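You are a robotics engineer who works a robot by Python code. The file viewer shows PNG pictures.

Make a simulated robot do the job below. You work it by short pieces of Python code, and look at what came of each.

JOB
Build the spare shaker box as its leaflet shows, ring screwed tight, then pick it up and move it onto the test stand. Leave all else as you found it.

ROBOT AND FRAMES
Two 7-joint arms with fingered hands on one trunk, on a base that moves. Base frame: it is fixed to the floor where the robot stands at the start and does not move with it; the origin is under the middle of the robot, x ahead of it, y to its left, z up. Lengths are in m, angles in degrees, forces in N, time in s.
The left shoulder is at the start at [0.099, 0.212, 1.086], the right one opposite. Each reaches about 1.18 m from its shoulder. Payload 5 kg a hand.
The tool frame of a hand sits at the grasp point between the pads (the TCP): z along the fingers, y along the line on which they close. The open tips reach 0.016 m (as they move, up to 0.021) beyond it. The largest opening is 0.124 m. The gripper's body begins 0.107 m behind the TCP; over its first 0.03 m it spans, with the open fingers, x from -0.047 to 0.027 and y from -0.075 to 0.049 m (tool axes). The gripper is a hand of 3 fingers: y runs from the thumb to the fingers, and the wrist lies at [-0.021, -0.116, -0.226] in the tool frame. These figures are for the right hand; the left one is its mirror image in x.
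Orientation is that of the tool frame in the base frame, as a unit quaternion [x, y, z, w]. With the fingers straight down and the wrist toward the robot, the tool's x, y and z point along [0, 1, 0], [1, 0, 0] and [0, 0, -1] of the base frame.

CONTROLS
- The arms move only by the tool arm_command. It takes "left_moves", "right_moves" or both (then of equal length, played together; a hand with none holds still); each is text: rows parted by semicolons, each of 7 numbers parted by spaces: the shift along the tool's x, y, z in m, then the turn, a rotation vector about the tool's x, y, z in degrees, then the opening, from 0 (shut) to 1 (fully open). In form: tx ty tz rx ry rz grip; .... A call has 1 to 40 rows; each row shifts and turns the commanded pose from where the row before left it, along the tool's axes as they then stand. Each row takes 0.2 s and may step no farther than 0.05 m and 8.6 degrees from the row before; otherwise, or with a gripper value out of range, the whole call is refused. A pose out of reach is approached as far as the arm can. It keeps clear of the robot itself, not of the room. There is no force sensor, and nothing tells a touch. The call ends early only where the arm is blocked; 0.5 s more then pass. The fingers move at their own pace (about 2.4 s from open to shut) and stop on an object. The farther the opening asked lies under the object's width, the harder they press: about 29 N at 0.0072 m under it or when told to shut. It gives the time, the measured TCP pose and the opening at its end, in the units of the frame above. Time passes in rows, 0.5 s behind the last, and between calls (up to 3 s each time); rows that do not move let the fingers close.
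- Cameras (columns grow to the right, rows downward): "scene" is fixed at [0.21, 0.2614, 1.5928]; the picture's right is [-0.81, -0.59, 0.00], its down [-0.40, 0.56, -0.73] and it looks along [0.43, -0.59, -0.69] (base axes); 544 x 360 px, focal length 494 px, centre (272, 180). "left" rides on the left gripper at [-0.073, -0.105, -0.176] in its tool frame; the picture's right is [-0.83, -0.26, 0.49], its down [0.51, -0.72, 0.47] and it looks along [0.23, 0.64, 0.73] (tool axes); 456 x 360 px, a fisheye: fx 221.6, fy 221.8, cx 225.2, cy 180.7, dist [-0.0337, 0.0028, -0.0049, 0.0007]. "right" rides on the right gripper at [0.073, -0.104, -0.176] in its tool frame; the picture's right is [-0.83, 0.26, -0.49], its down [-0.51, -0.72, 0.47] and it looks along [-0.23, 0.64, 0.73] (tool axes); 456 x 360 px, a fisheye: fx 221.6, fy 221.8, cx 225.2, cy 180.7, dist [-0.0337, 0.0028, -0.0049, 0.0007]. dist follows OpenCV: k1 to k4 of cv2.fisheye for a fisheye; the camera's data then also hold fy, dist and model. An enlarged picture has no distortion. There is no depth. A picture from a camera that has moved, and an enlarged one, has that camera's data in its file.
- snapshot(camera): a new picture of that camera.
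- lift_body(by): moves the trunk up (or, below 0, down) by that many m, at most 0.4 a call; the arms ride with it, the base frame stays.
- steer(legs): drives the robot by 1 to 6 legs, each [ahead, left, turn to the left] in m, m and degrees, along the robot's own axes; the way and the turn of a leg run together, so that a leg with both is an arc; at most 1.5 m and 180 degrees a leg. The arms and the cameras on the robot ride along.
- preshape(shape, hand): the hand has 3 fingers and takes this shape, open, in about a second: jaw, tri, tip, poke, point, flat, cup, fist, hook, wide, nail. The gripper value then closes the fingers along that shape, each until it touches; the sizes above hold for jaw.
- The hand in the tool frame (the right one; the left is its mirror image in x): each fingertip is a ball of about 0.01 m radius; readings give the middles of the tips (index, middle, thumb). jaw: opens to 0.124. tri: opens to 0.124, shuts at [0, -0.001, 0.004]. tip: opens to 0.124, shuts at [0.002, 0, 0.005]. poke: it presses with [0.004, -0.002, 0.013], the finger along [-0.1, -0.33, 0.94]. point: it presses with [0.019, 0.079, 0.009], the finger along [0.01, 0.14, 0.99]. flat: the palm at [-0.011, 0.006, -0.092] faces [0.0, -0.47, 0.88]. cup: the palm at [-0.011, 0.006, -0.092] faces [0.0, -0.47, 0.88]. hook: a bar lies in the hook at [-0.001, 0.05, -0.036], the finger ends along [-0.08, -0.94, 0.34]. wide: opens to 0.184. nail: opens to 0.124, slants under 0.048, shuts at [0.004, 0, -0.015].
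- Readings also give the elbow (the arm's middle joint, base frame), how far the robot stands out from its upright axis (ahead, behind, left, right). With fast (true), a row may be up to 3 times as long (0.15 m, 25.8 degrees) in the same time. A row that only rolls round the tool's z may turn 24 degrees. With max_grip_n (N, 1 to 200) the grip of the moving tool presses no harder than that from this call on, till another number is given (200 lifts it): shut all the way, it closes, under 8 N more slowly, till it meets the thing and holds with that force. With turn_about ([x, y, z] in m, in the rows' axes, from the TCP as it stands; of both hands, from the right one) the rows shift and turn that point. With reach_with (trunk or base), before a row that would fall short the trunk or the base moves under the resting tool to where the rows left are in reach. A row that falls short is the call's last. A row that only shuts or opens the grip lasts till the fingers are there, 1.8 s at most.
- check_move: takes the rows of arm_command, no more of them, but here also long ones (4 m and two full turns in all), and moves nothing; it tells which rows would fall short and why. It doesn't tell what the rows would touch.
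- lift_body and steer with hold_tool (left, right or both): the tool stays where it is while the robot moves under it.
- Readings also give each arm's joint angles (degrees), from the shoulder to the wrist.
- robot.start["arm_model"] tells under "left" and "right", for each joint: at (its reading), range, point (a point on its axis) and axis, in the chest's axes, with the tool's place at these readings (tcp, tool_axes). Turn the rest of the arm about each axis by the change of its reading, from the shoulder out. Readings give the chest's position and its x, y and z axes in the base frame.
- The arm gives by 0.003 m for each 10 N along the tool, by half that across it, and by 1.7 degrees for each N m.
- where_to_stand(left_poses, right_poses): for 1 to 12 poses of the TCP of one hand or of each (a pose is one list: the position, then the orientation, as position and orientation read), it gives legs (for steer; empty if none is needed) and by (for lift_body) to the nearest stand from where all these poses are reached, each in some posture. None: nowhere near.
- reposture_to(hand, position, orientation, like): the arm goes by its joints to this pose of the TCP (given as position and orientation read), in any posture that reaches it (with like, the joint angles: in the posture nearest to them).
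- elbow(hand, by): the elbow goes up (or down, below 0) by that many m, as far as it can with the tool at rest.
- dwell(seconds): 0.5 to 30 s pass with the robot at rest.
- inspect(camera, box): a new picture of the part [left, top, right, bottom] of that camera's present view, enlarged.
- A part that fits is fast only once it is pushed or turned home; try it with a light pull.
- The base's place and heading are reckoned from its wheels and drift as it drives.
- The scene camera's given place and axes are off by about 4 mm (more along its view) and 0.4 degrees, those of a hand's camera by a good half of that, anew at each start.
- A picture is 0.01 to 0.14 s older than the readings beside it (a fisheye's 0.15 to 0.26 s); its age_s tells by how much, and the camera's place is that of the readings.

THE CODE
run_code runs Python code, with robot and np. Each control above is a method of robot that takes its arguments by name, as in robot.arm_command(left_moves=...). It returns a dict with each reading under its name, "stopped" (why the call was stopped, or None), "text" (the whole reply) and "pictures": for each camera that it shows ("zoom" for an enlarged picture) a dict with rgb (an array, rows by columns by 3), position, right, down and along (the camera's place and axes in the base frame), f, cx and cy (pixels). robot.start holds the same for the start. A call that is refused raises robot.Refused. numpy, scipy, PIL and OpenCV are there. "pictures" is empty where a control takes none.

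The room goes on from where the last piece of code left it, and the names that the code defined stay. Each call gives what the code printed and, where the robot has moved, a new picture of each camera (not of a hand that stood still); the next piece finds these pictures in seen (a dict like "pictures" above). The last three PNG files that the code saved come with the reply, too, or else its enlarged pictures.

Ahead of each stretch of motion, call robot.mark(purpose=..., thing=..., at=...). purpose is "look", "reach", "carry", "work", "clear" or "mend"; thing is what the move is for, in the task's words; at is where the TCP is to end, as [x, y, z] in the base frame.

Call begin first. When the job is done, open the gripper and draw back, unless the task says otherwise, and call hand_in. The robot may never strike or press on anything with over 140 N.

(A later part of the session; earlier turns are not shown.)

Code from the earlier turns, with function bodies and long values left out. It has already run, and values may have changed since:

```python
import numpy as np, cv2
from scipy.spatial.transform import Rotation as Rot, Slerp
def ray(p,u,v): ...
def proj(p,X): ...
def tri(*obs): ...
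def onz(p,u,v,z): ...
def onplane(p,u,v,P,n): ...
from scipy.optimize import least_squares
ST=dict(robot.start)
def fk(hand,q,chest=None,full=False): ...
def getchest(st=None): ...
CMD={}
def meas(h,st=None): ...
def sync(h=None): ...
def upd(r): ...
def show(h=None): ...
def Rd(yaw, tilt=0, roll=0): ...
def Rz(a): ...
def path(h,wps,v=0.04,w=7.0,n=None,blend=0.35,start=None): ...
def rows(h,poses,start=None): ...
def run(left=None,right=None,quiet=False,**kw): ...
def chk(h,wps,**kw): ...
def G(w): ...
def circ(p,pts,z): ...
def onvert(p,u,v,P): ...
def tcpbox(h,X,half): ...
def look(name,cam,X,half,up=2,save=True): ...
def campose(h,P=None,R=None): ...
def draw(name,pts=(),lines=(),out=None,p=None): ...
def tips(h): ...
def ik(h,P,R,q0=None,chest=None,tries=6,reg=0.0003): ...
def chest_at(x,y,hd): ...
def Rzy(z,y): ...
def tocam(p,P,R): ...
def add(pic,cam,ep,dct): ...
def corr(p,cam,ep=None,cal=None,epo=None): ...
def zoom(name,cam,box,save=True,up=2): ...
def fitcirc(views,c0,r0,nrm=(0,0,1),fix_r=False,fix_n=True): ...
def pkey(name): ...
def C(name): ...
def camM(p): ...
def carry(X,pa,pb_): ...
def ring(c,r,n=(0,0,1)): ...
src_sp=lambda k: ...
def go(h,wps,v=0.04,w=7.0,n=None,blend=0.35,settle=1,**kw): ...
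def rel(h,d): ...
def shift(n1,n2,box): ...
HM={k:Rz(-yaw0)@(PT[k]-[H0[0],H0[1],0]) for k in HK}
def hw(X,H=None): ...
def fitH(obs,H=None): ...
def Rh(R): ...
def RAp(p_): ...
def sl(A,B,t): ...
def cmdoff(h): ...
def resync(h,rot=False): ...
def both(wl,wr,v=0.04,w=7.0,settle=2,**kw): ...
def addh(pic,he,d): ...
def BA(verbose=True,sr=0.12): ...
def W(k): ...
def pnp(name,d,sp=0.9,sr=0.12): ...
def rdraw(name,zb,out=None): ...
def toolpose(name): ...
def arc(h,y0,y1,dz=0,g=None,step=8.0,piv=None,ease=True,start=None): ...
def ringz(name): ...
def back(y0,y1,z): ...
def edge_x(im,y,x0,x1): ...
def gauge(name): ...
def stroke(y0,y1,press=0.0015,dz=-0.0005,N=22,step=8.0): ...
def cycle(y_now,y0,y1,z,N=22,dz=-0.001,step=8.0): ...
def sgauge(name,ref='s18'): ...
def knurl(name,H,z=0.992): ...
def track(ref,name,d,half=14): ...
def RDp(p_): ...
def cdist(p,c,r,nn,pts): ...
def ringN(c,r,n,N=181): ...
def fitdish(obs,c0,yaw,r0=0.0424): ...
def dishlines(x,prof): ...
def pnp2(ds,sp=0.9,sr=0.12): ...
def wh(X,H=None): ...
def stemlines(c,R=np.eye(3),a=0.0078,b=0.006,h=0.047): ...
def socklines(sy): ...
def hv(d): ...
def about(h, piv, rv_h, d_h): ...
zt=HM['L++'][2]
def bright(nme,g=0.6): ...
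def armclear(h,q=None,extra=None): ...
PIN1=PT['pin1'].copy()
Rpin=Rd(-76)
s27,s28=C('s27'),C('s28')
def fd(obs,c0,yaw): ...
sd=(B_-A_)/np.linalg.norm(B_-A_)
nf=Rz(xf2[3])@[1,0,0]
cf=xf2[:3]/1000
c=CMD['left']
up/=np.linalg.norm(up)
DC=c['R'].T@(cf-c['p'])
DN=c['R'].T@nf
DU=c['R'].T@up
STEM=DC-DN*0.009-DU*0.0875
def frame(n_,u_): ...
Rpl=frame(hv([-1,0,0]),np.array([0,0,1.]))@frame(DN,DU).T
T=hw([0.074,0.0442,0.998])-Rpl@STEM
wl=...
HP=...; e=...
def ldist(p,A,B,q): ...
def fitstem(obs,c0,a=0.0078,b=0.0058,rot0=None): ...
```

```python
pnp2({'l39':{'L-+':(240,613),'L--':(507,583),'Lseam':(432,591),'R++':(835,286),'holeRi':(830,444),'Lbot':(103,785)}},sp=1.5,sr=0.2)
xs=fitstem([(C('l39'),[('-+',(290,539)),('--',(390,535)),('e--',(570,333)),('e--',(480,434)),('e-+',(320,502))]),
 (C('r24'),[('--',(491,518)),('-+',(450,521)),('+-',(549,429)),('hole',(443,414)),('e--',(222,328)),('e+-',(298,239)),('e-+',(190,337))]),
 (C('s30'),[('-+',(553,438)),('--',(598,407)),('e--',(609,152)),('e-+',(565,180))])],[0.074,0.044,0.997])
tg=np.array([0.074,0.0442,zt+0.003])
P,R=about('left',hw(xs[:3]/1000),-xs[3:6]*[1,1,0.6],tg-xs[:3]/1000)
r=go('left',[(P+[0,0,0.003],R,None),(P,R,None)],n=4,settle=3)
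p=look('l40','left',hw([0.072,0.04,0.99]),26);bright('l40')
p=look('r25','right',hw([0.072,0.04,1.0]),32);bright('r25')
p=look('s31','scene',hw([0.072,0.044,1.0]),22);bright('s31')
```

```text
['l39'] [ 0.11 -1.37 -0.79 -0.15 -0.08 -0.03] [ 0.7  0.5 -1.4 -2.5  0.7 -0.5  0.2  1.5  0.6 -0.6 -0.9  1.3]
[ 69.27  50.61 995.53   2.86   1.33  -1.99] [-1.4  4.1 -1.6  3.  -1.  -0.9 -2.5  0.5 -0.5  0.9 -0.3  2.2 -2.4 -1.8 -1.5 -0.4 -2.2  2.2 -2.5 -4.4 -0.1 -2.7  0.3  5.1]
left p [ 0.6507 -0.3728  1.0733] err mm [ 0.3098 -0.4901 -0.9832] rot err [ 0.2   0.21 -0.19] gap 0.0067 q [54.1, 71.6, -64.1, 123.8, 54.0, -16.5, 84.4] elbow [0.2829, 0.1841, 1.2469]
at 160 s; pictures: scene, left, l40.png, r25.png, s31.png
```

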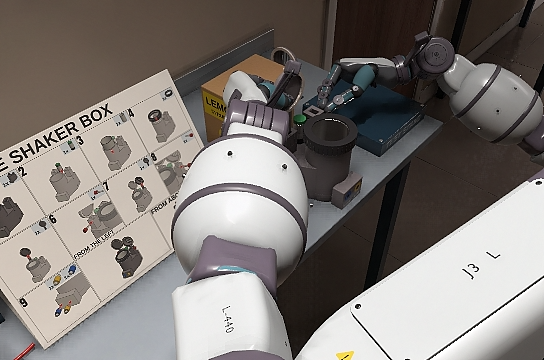

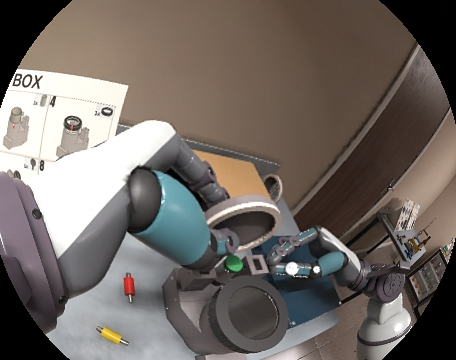

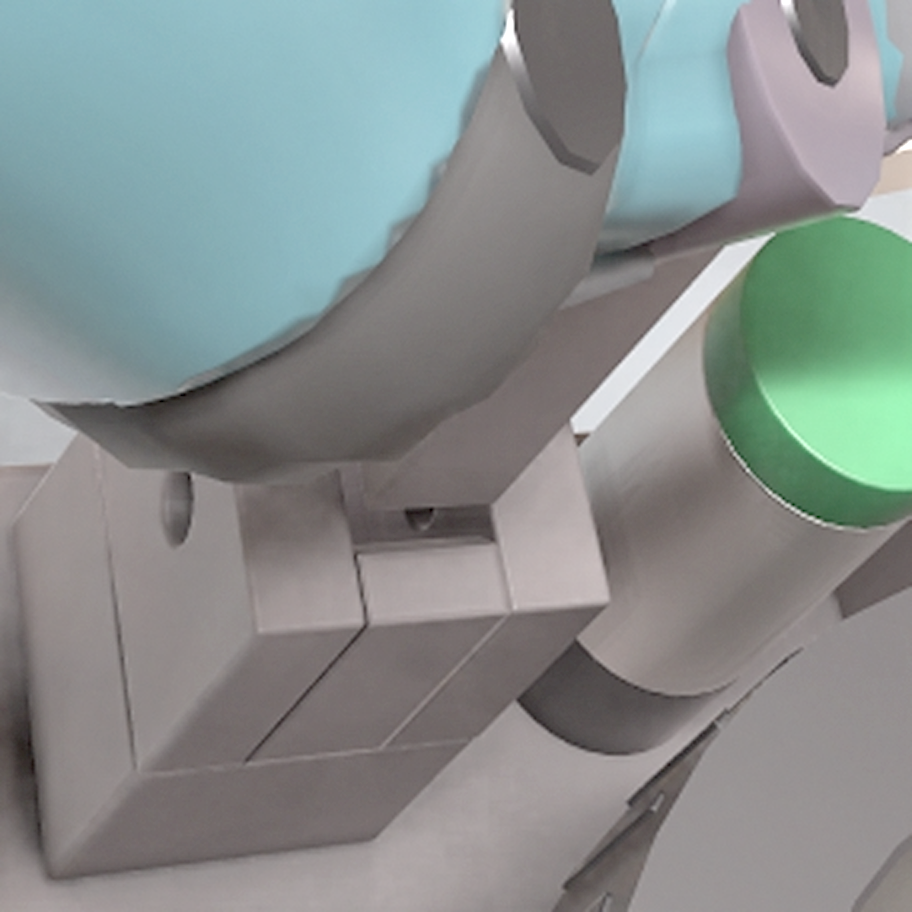

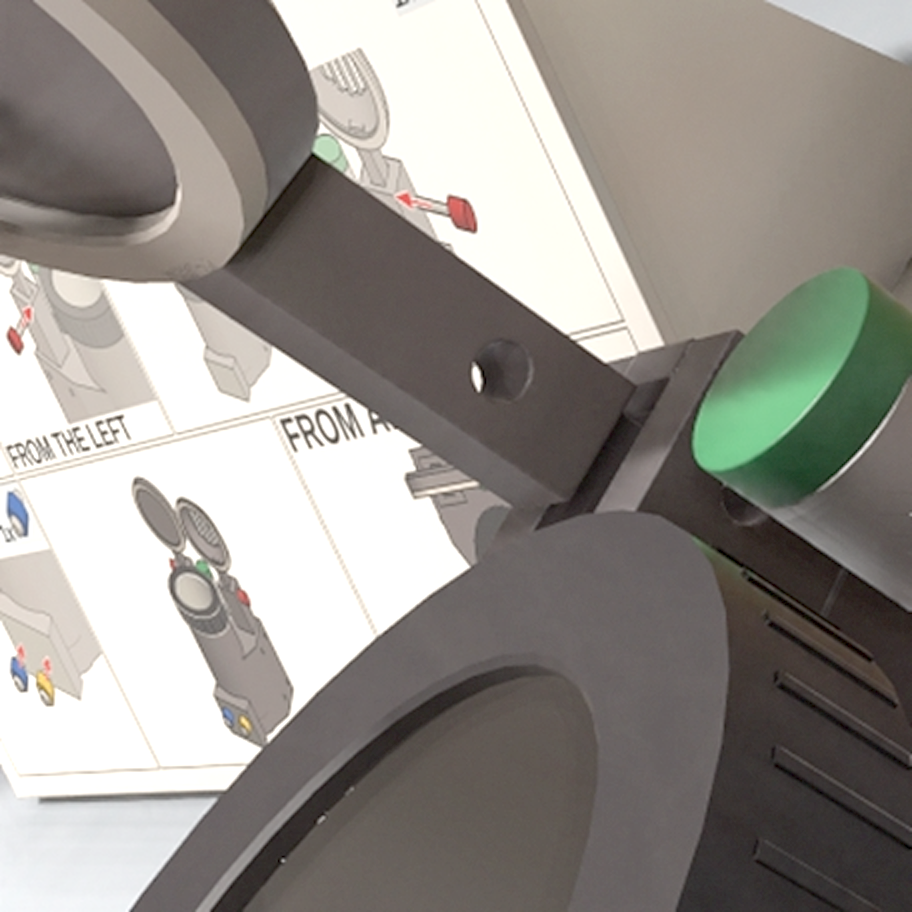

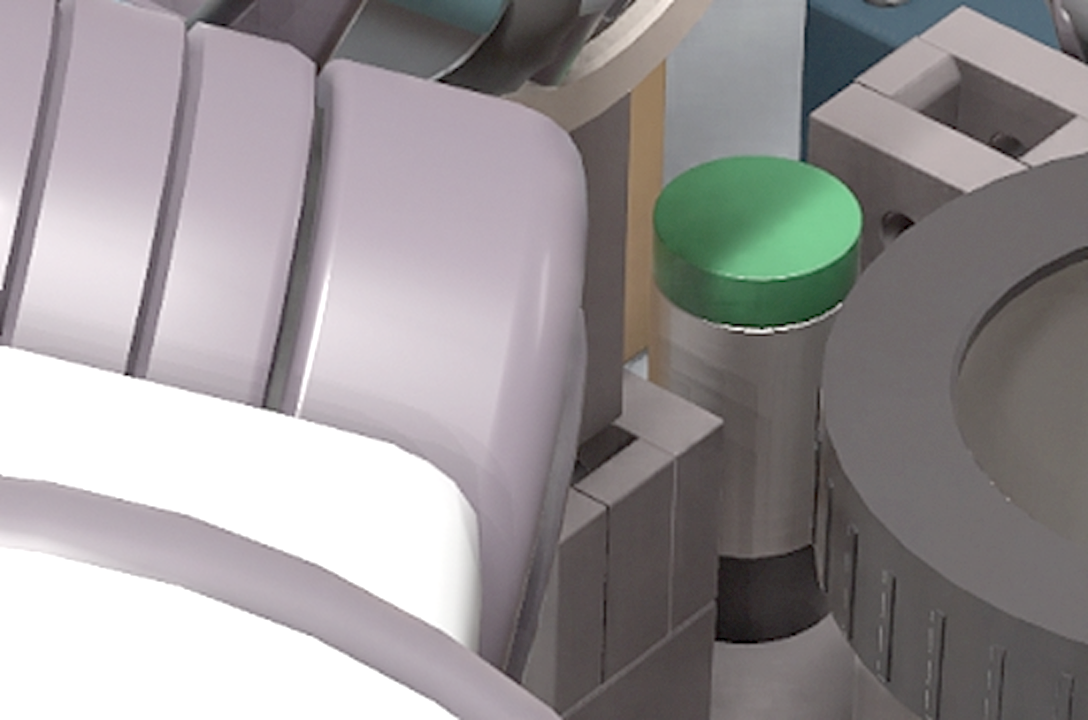

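```python
HM['Lseam3']=np.array([0.0584,0.0508,zt])
pnp2({'l40':{'L-+':(258,633),'L--':(610,601),'Lseam':(511,611),'Lseam3':(367,623),'Lbot':(54,878),'holeL':(177,509)}},sp=1.5,sr=0.2)
pnp2({'r25':{'L+-':(739,331),'Lseam2':(691,339)}},sp=1.0,sr=0.1)
xs=fitstem([(C('l40'),[('-+',(366,509)),('--',(492,503)),('e--',(724,249)),('e--',(571,420)),('e-+',(400,470))]),
 (C('r25'),[('--',(567,502)),('-+',(514,508)),('+-',(637,386)),('hole',(502,369)),('e--',(226,268)),('e+-',(313,154)),('e-+',(176,282))])],[0.074,0.044,0.99])
l40=C('l40')
print('mouth',[wh(onz(l40,*uv,zt)) for uv in ((357,551),(498,541),(492,505),(341,470))])
print(proj(C('s31'),hw(xs[:3]/1000+[-0.0078,-0.0058,0])),(621,416),proj(C('s31'),W('L--')),(723,420))
```

```text
['l40'] [-2.04  0.34 -1.23 -0.03 -0.02  0.27] [ 1.1  1.5 -1.   0.6  2.1  0.7 -5.  -0.5  0.3  0.4  0.3 -7.8]
['r25'] [-0.03  0.28  0.08 -0.02  0.01 -0.02] [-2.7 -1.2  2.8  1.3]
[ 73.58  44.53 990.64   0.97   0.29  -0.85] [-0.8  1.6  0.8  1.2 -0.6  1.2 -0.1  0.4 -2.5  2.  -0.7 -0.8 -0.8 -2.   0.8  0.5 -1.2 -0.7]
mouth [array([0.0641, 0.0501, 0.9874]), array([0.0639, 0.0374, 0.9874]), array([0.0669, 0.0372, 0.9874]), array([0.0708, 0.0503, 0.9874])]
[620.9734 412.1755] (621, 416) [722.5447 418.3027] (723, 420)
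at 160 s; pictures: none, as the robot has not moved
```

```python
c=CMD['left']; p0=c['p']+hv([0.0003,-0.0006,0]); R=c['R']
ps=[(p0-[0,0,d],R,0) for d in (0.0005,0.001,0.002,0.0035,0.005,0.007,0.008,0.008)]
r=run(left=ps)
p=look('l41','left',hw([0.072,0.04,0.99]),26);bright('l41')
```

```text
left p [ 0.6507 -0.3739  1.0667] err mm [ 0.0667 -0.9649  0.4168] rot err [ 0.27  0.06 -0.29] gap 0.0064 q [53.1, 71.2, -63.8, 123.5, 52.8, -16.2, 84.8] elbow [0.2782, 0.1817, 1.2403]
at 162 s; pictures: scene, left, l41.png
```

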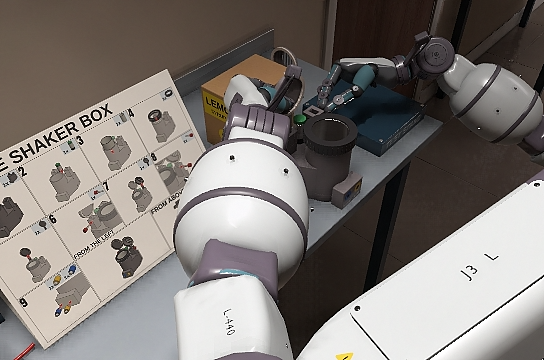

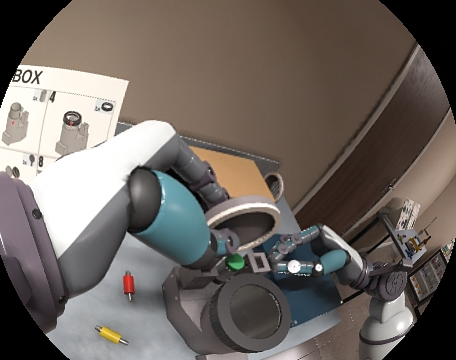

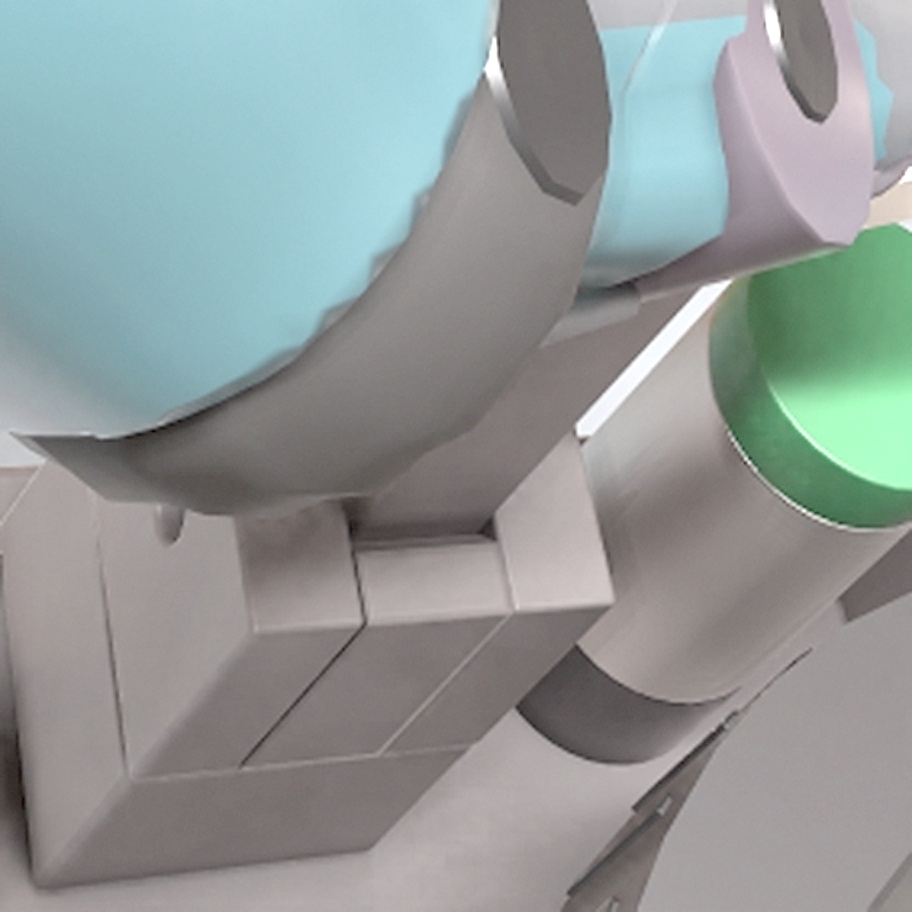

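```python
r=go('left',[(rel('left',[0,0,-0.025]),None,None)],v=0.005,settle=1)
p=look('r26','right',hw([0.072,0.044,1.0]),36)
c=CMD['left']
r=run(left=[(c['p']+[0,0,0.002],c['R'],0.0),(c['p']+[0,0,0.002],c['R'],G(0.05))]); print(ST['left_fingertips'])
p=look('r27','right',hw([0.072,0.044,1.02]),50);bright('r27')
p=look('l42','left',hw([0.072,0.044,1.04]),60)
print(shift('r22','r26',(440,300,560,420)),shift('r22','r26',(690,300,860,480)))
```

```text
left p [ 0.65   -0.3713  1.0419] err mm [-0.6333  1.6351  0.6168] rot err [ 0.27  0.06 -0.29] gap 0.0065 q [50.8, 70.3, -63.8, 121.8, 51.0, -14.4, 84.5] elbow [0.2832, 0.181, 1.2295]
left p [ 0.6515 -0.3721  1.0428] err mm [ 0.8667  0.8351 -0.4832] rot err [ 0.28  0.28 -0.23] gap 0.0492 q [50.9, 70.3, -63.8, 121.9, 51.1, -14.7, 84.5] elbow [0.2832, 0.181, 1.2295]
[[-0.008, 0.0346, 0.0048], [0.0159, 0.0349, 0.0049], [-0.0005, -0.0357, 0.003]]
(array([ 3.78, -2.58]), 0.881) (array([ 9.17, -7.82]), 0.642)
at 165 s; pictures: scene, left, r26.png, r27.png, l42.png
```

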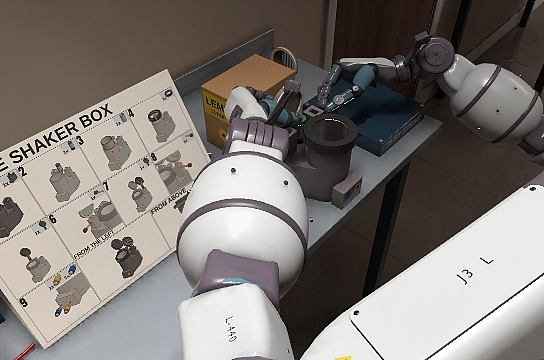

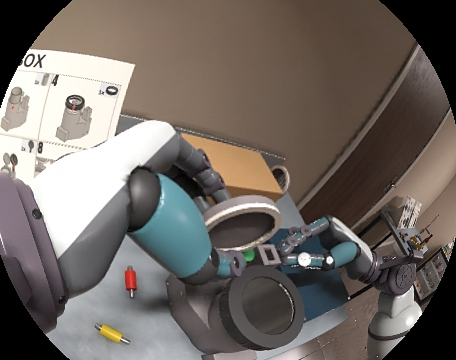

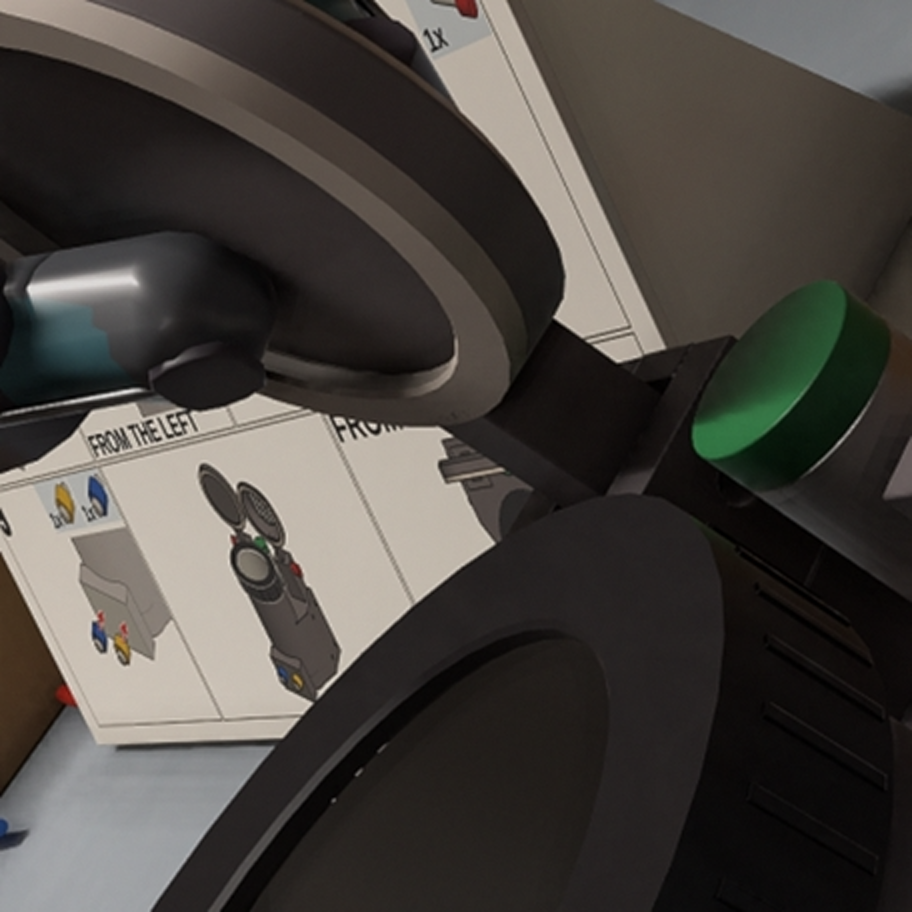

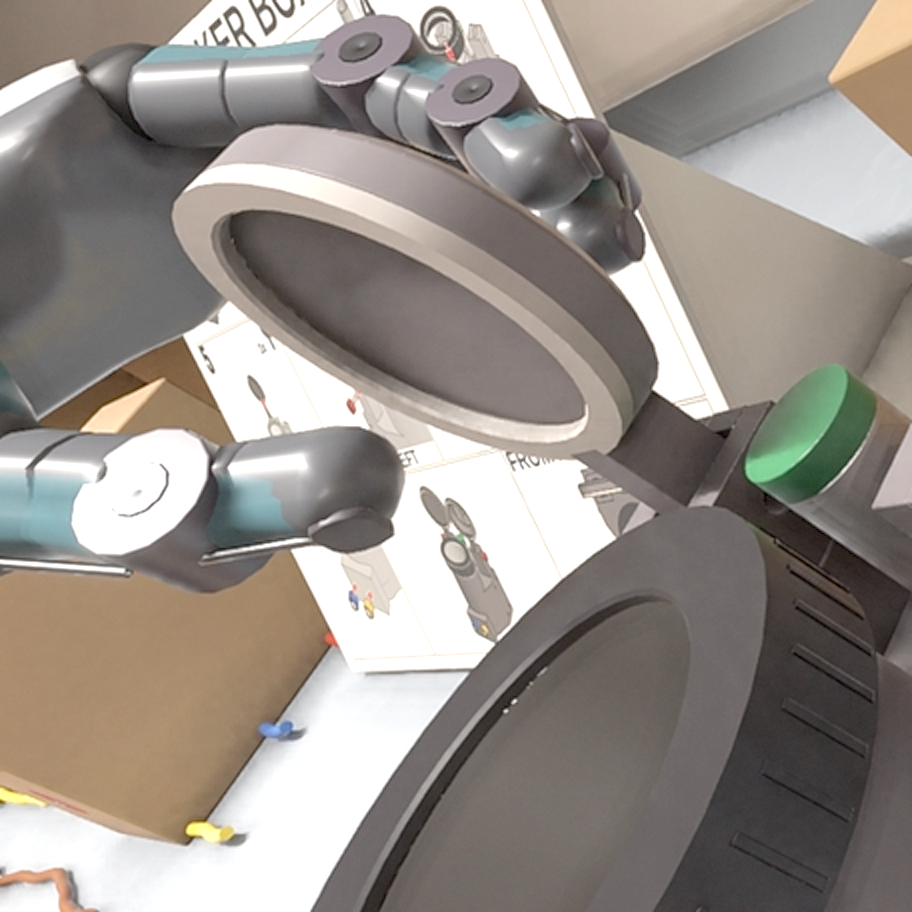

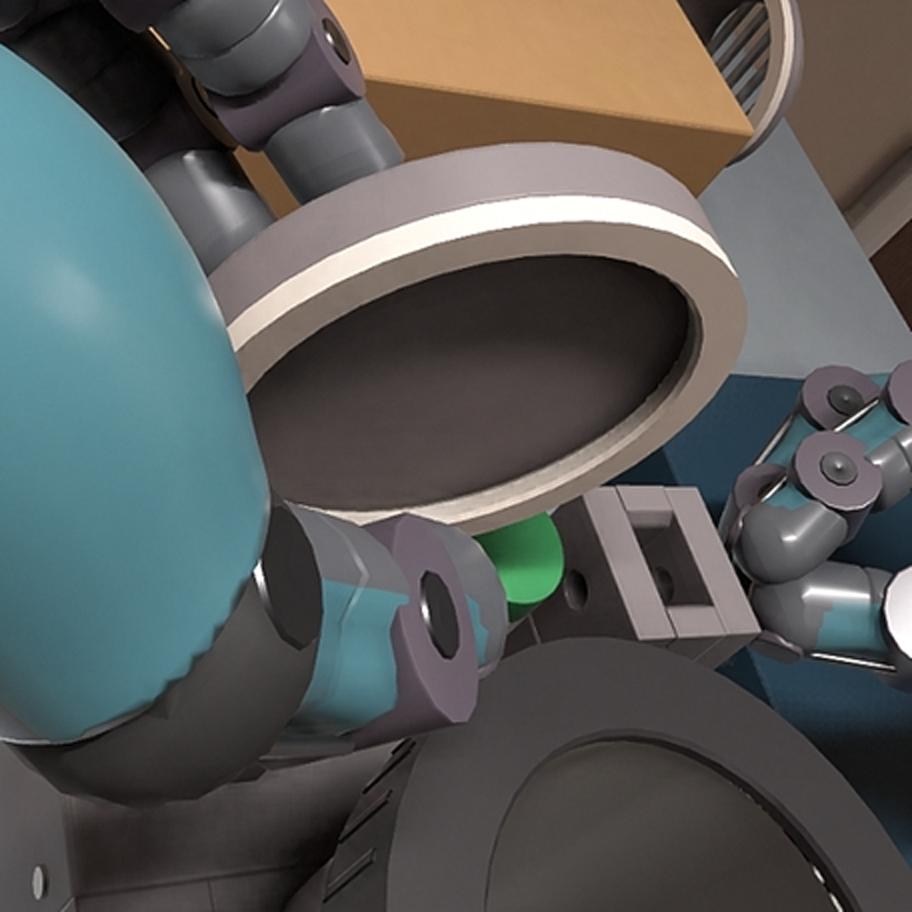

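```python
robot.mark(purpose='reach',thing='red pin for the left socket',at=list(PIN1))
c=CMD['left']
wl=[(c['p']-c['R'][:,2]*0.085,None,G(0.052)),([0.69,-0.33,1.15],sl(c['R'],Rd(-45),0.45),G(0.06)),([0.81,-0.50,1.12],Rd(-55),G(0.08)),(PIN1+[-0.008,0.004,0.13],Rpin,G(0.1))]
r=go('left',wl,v=0.035,settle=0,max_grip_n=15); print(armclear('left'))
r=upd(robot.preshape(shape='tri',hand='left')); CMD['left']['g']=1.0
print(resync('left'))
p=look('l43','left',PIN1,45)
p=look('r28','right',hw([0.072,0.02,1.02]),60)
```

```text
left p [ 0.9126 -0.6161  1.0285] err mm [-1.0721 -0.3424 -0.9342] rot err [ 0.47 -0.06 -0.11] gap 0.0993 q [87.9, 13.4, -78.5, 52.7, 96.5, -58.7, -37.8] elbow [0.5652, -0.2179, 1.2708]
{'dishL': np.float64(0.132), 'dishR': np.float64(0.156), 'leaf': np.float64(0.108), 'box': np.float64(0.176)}
[-0.7 -1.2 -1.3]
at 171 s; pictures: scene, left, l43.png, r28.png
```

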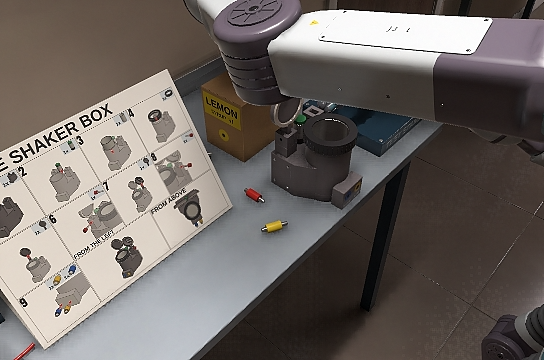

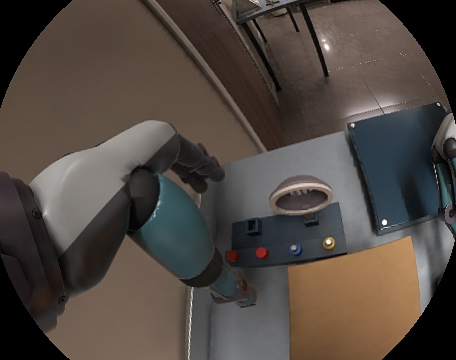

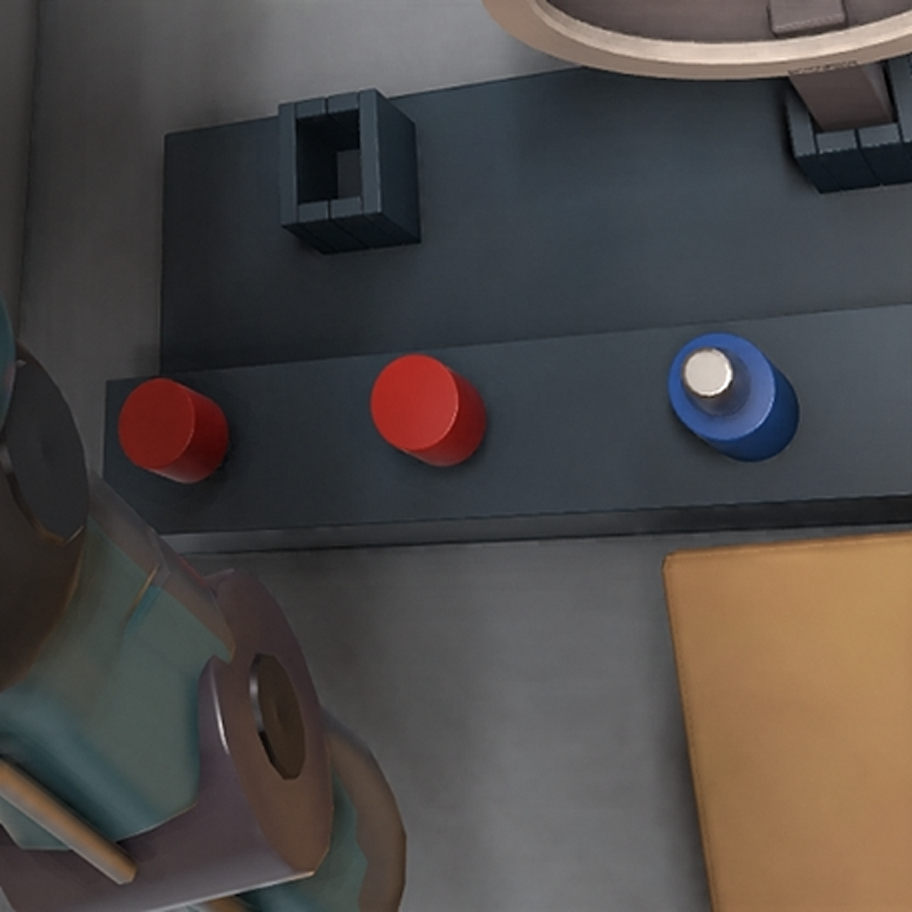

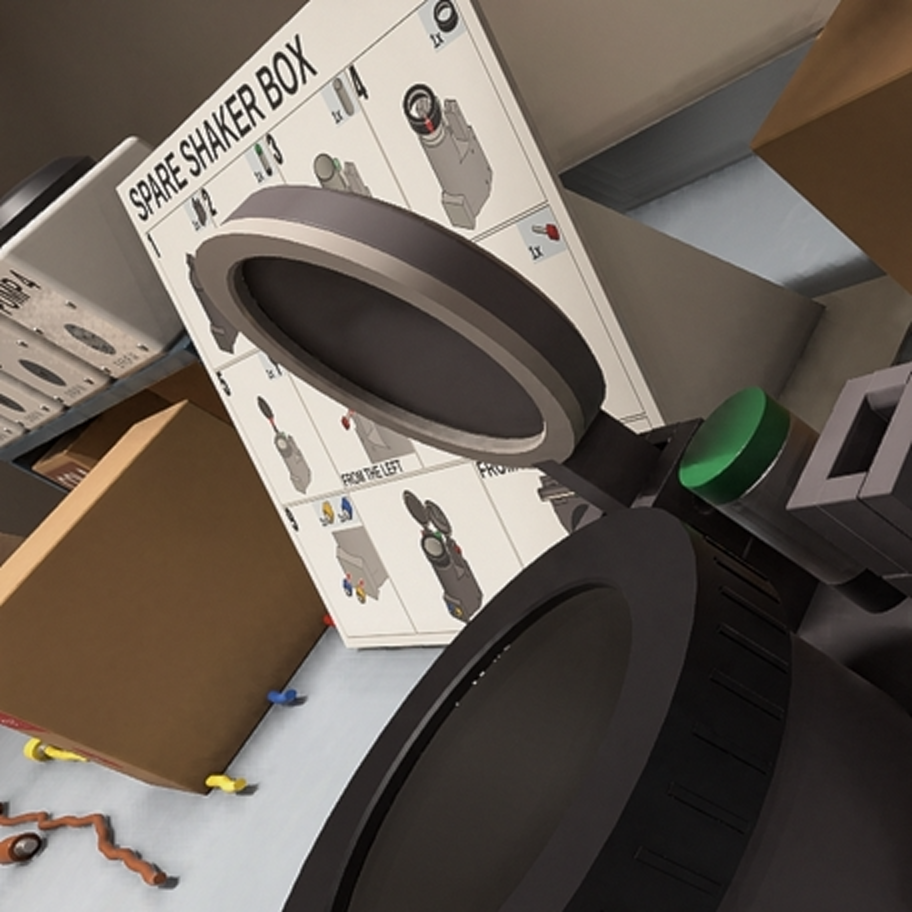

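```python
l43=C('l43'); X=onz(l43,415,402,PIN1[2]); print(X,PIN1)
PG=0.5*(X+PIN1)
c=CMD['left']
ps=path('left',[(PG+[0,0,0.06],Rpin,None),(PG+[0,0,0.018],Rpin,None)],v=0.013)
ps=[(P,R,G(0.03)) for P,R,g in ps]
r=run(left=ps+[ps[-1]]*2); print(ST['left_fingertips'],armclear('left'))
p=look('l44','left',PG,45); draw('l44',tips('left')+[PG],[],'l44',C('l44'))
p=look('r29','right',PG+[0,0,0.01],30); draw('r29',tips('left')+[PG],[],'r29',C('r29'))
```

```text
[ 0.9206 -0.6187  0.8994] [ 0.9217 -0.6198  0.8994]
left p [ 0.9216 -0.6167  0.918 ] err mm [0.4552 2.5145 0.5658] rot err [ 0.26 -0.2   0.01] gap 0.0302 q [81.2, 8.5, -77.1, 41.6, 96.3, -54.5, -47.5] elbow [0.5528, -0.2553, 1.2157]
[[-0.0118, 0.024, 0.0051], [0.0127, 0.0236, 0.0045], [-0.0004, -0.0254, 0.0031]] {'dishL': np.float64(0.057), 'dishR': np.float64(0.089), 'leaf': np.float64(0.067), 'box': np.float64(0.084)}
at 173 s; pictures: scene, left, l44.png, r29.png
```

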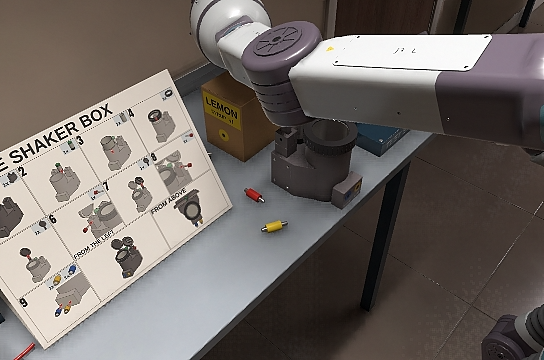

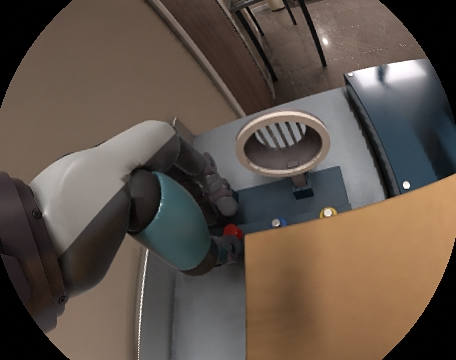

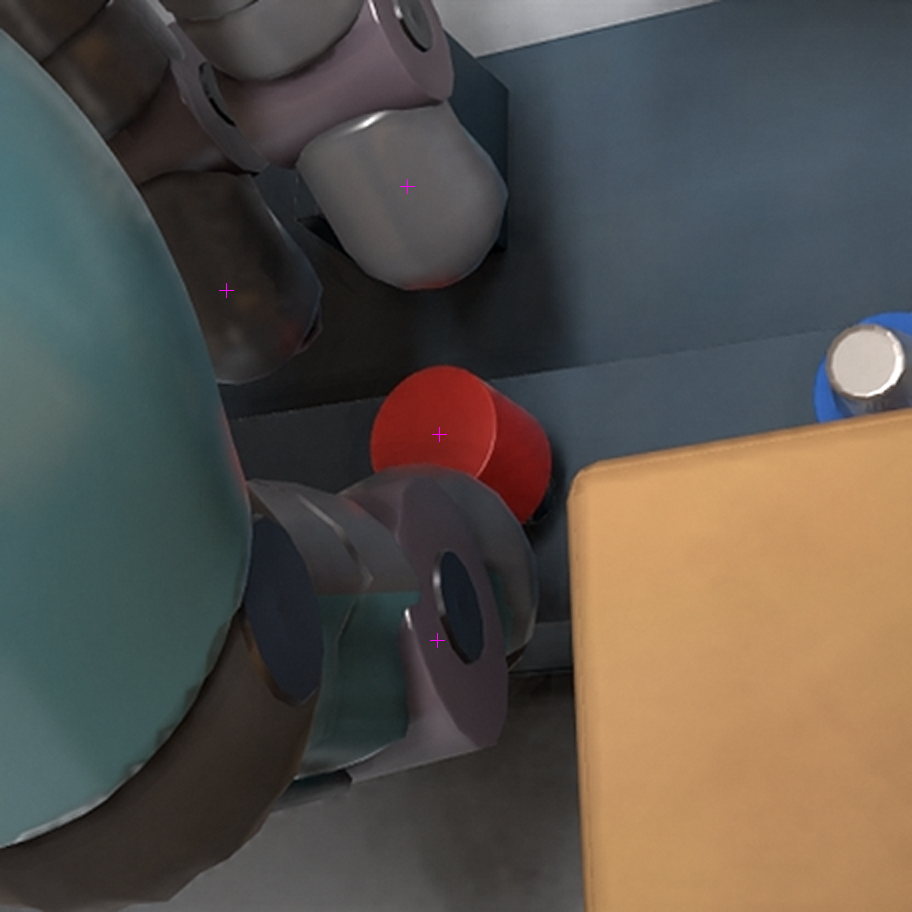

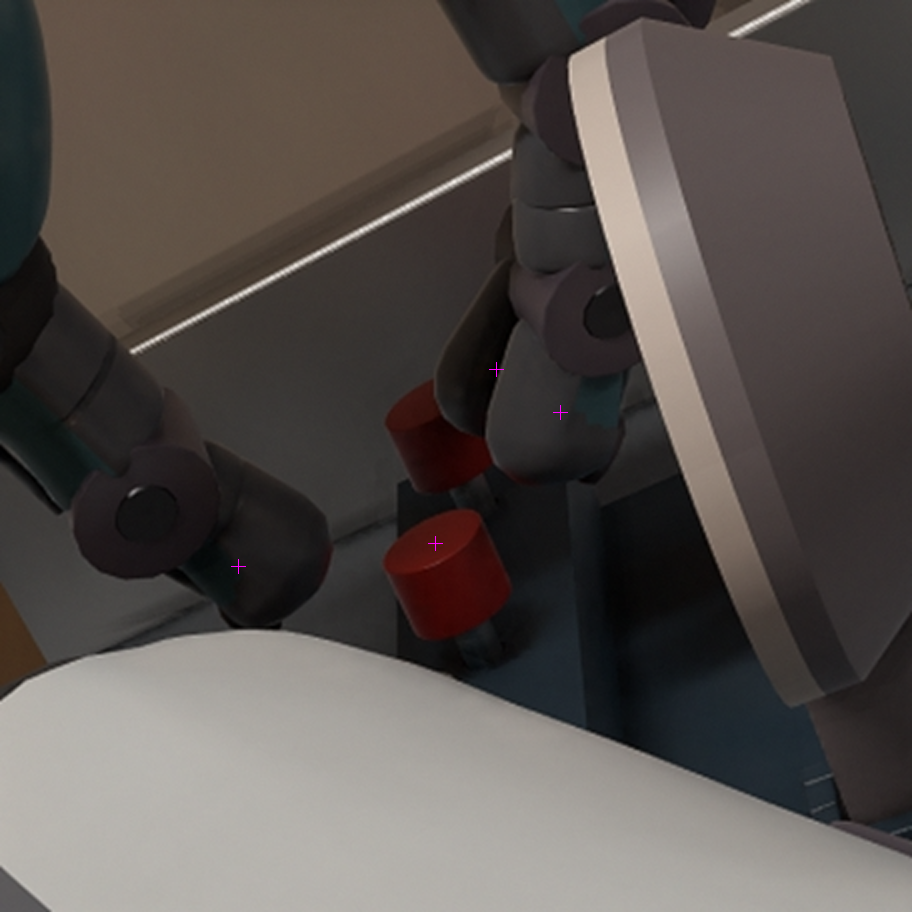

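```python
r=go('left',[(rel('left',[-0.0009,0.0003,-0.0198]),None,G(0.024))],v=0.007,settle=1)
c=CMD['left']
r=run(left=[(c['p'],c['R'],0.0)]*2,max_grip_n=12); print(ST['left_fingertips'])
p=look('l45','left',PG,35); draw('l45',tips('left')+[PG],[],'l45',C('l45'))
p=look('r30','right',PG+[0,0,0.005],26); bright('r30')
```

```text
left p [ 0.9213 -0.6182  0.8967] err mm [ 1.0552  0.7145 -0.9342] rot err [ 0.26 -0.2   0.01] gap 0.0259 q [80.4, 7.5, -77.9, 39.4, 97.5, -53.4, -49.5] elbow [0.5466, -0.263, 1.2094]
left p [ 0.9216 -0.6182  0.897 ] err mm [ 1.3552  0.7145 -0.6342] rot err [ 0.26 -0.2   0.01] gap 0.0052 q [80.4, 7.5, -77.9, 39.4, 97.5, -53.4, -49.5] elbow [0.5466, -0.263, 1.2094]
[[-0.0122, 0.0117, 0.0055], [0.0117, 0.0114, 0.0056], [-0.0009, -0.0137, 0.0037]]
at 177 s; pictures: scene, left, l45.png, r30.png
```

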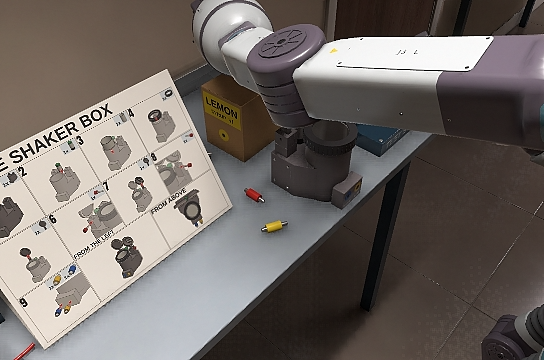

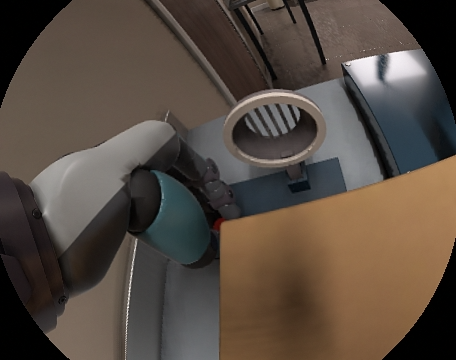

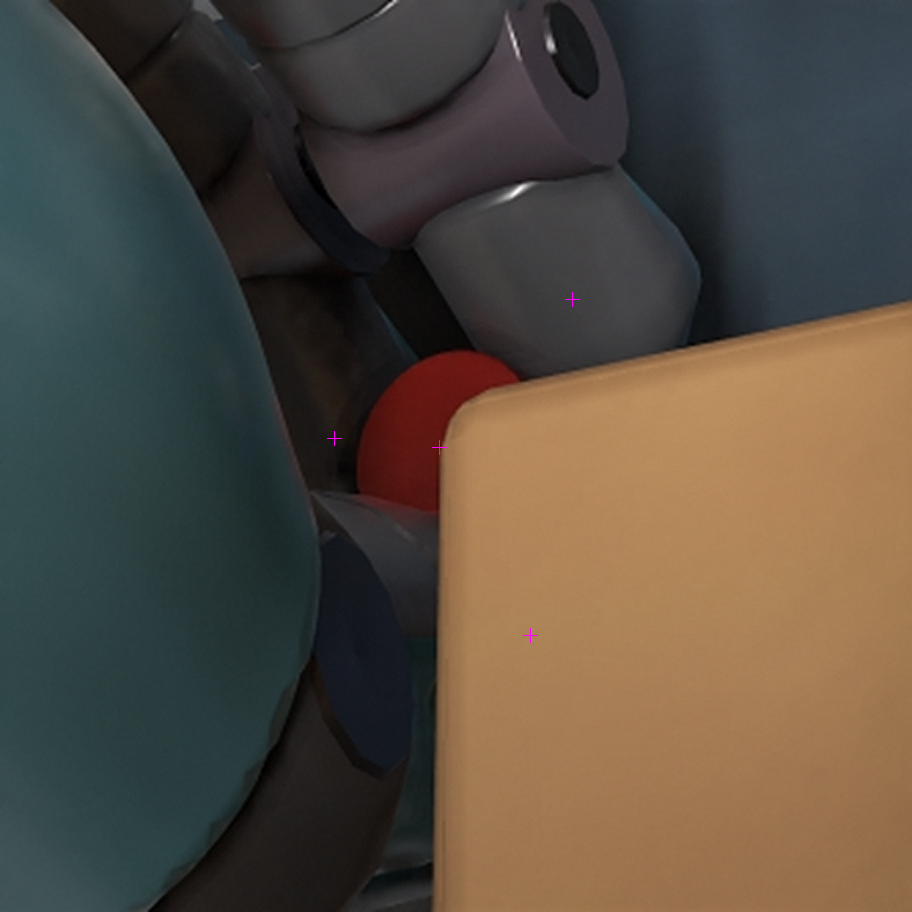

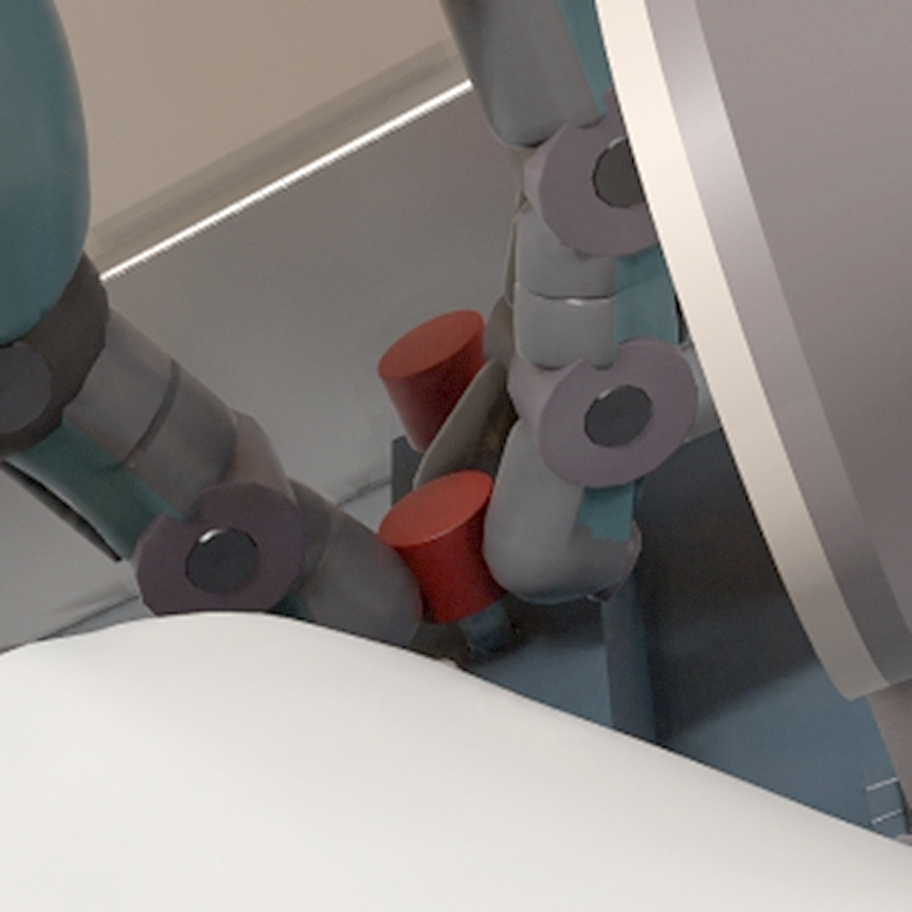

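```python
from PIL import Image
for c in ['scene','left','right']:
    r=robot.snapshot(camera=c); p=r['pictures'][c]
    Image.fromarray(p['rgb']).resize((p['rgb'].shape[1]*2,p['rgb'].shape[0]*2),Image.LANCZOS).save(f'/tmp/v_{c}.png')
import dis
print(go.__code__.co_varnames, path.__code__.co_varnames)
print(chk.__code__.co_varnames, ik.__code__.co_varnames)
```

```text
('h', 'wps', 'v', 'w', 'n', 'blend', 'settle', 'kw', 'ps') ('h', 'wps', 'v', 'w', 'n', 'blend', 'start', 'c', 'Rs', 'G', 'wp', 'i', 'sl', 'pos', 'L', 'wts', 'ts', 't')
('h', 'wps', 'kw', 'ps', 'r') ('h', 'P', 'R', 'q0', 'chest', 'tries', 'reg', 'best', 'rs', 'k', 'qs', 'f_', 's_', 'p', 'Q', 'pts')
at 177 s; pictures: v_scene.png, v_left.png, v_right.png
```

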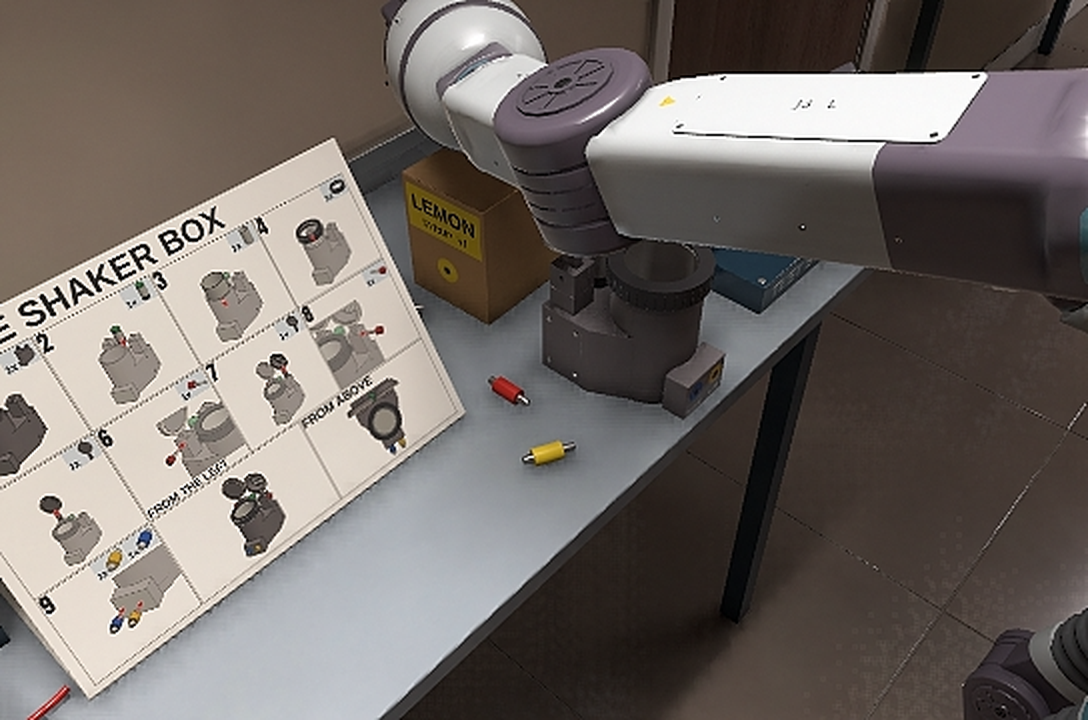

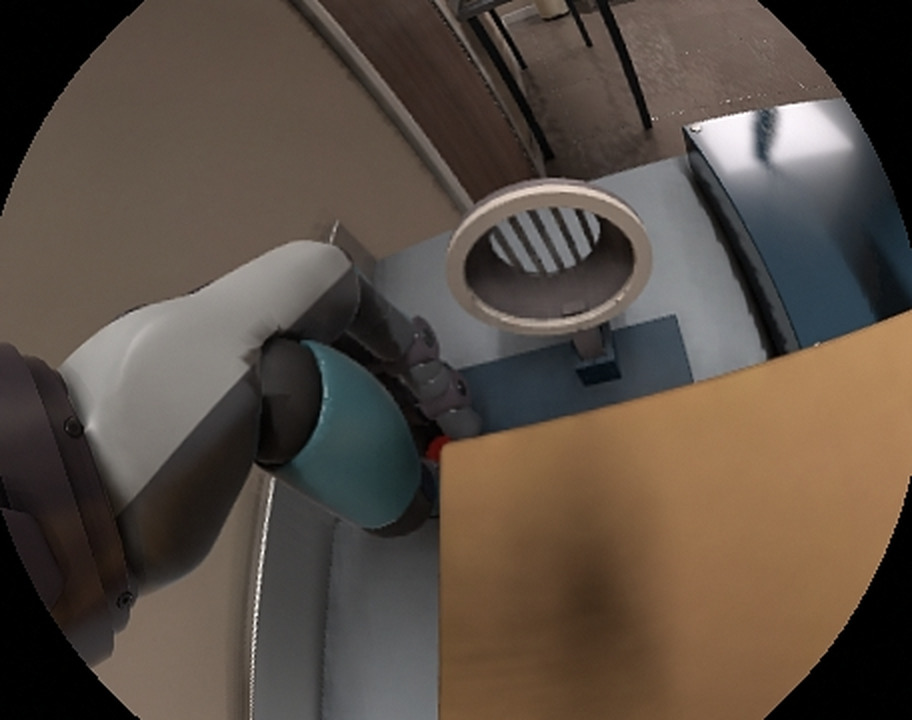

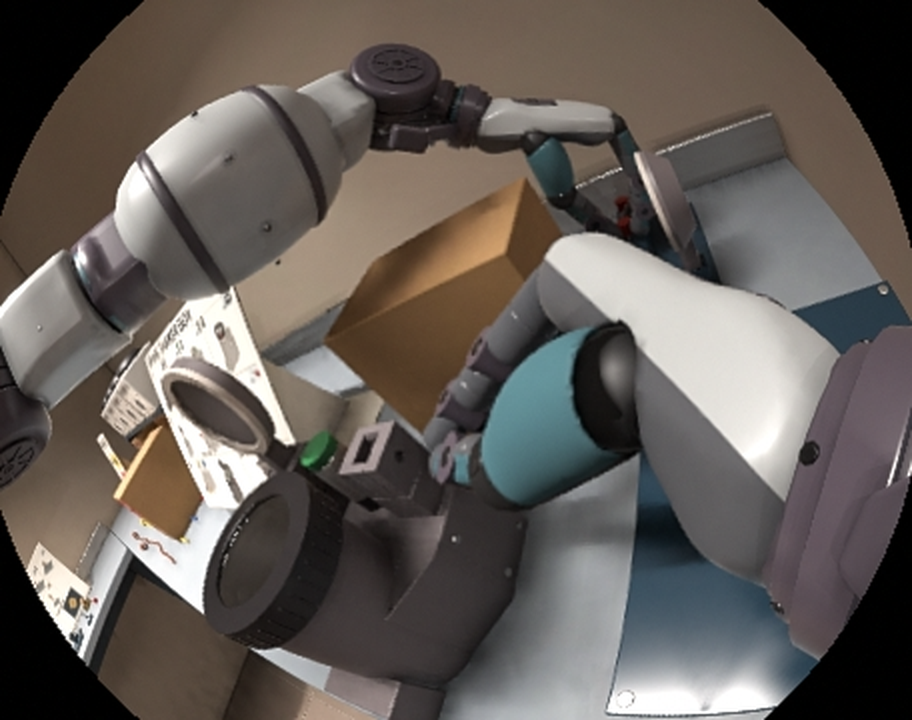

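```python
Rins=Rzy(hv([0,-1,0]),hv([0.5,0,-0.866]))
print(np.round(Rins,3))
P0=CMD['left']['p'].copy()
robot.mark(purpose='carry',thing='first red pin',at=hw([0.074,0.12,0.9757]).tolist())
r=go('left',[(P0+[0,0,0.008],None,None),(P0+[0,0,0.06],None,None)],v=0.009,settle=2)
show('left'); print(ST['left_fingertips'])
look('r31','right',CMD['left']['p']+[0,0,-0.015],30,up=2)
look('l46','left',CMD['left']['p']+[0,0,-0.015],45,up=2)
```

```text
[[-0.862  0.498 -0.093]
 [ 0.08  -0.046 -0.996]
 [-0.5   -0.866  0.   ]]
left p [ 0.9202 -0.6174  0.9587] err mm [-0.0448  1.5145  1.0658] rot err [ 0.36 -0.07  0.01] gap 0.0066 q [84.2, 10.7, -78.6, 46.3, 96.9, -55.7, -43.5] elbow [0.5611, -0.2387, 1.2376]
left p [ 0.9202 -0.6174  0.9587] err mm [-0.0448  1.5145  1.0658] rot err [ 0.36 -0.07  0.01] gap 0.0066 q [84.2, 10.7, -78.6, 46.3, 96.9, -55.7, -43.5] elbow [0.5611, -0.2387, 1.2376]
[[-0.0122, 0.012, 0.0046], [0.0117, 0.0114, 0.0056], [-0.0012, -0.0144, 0.0033]]
at 179 s; pictures: scene, left, r31.png, l46.png
```

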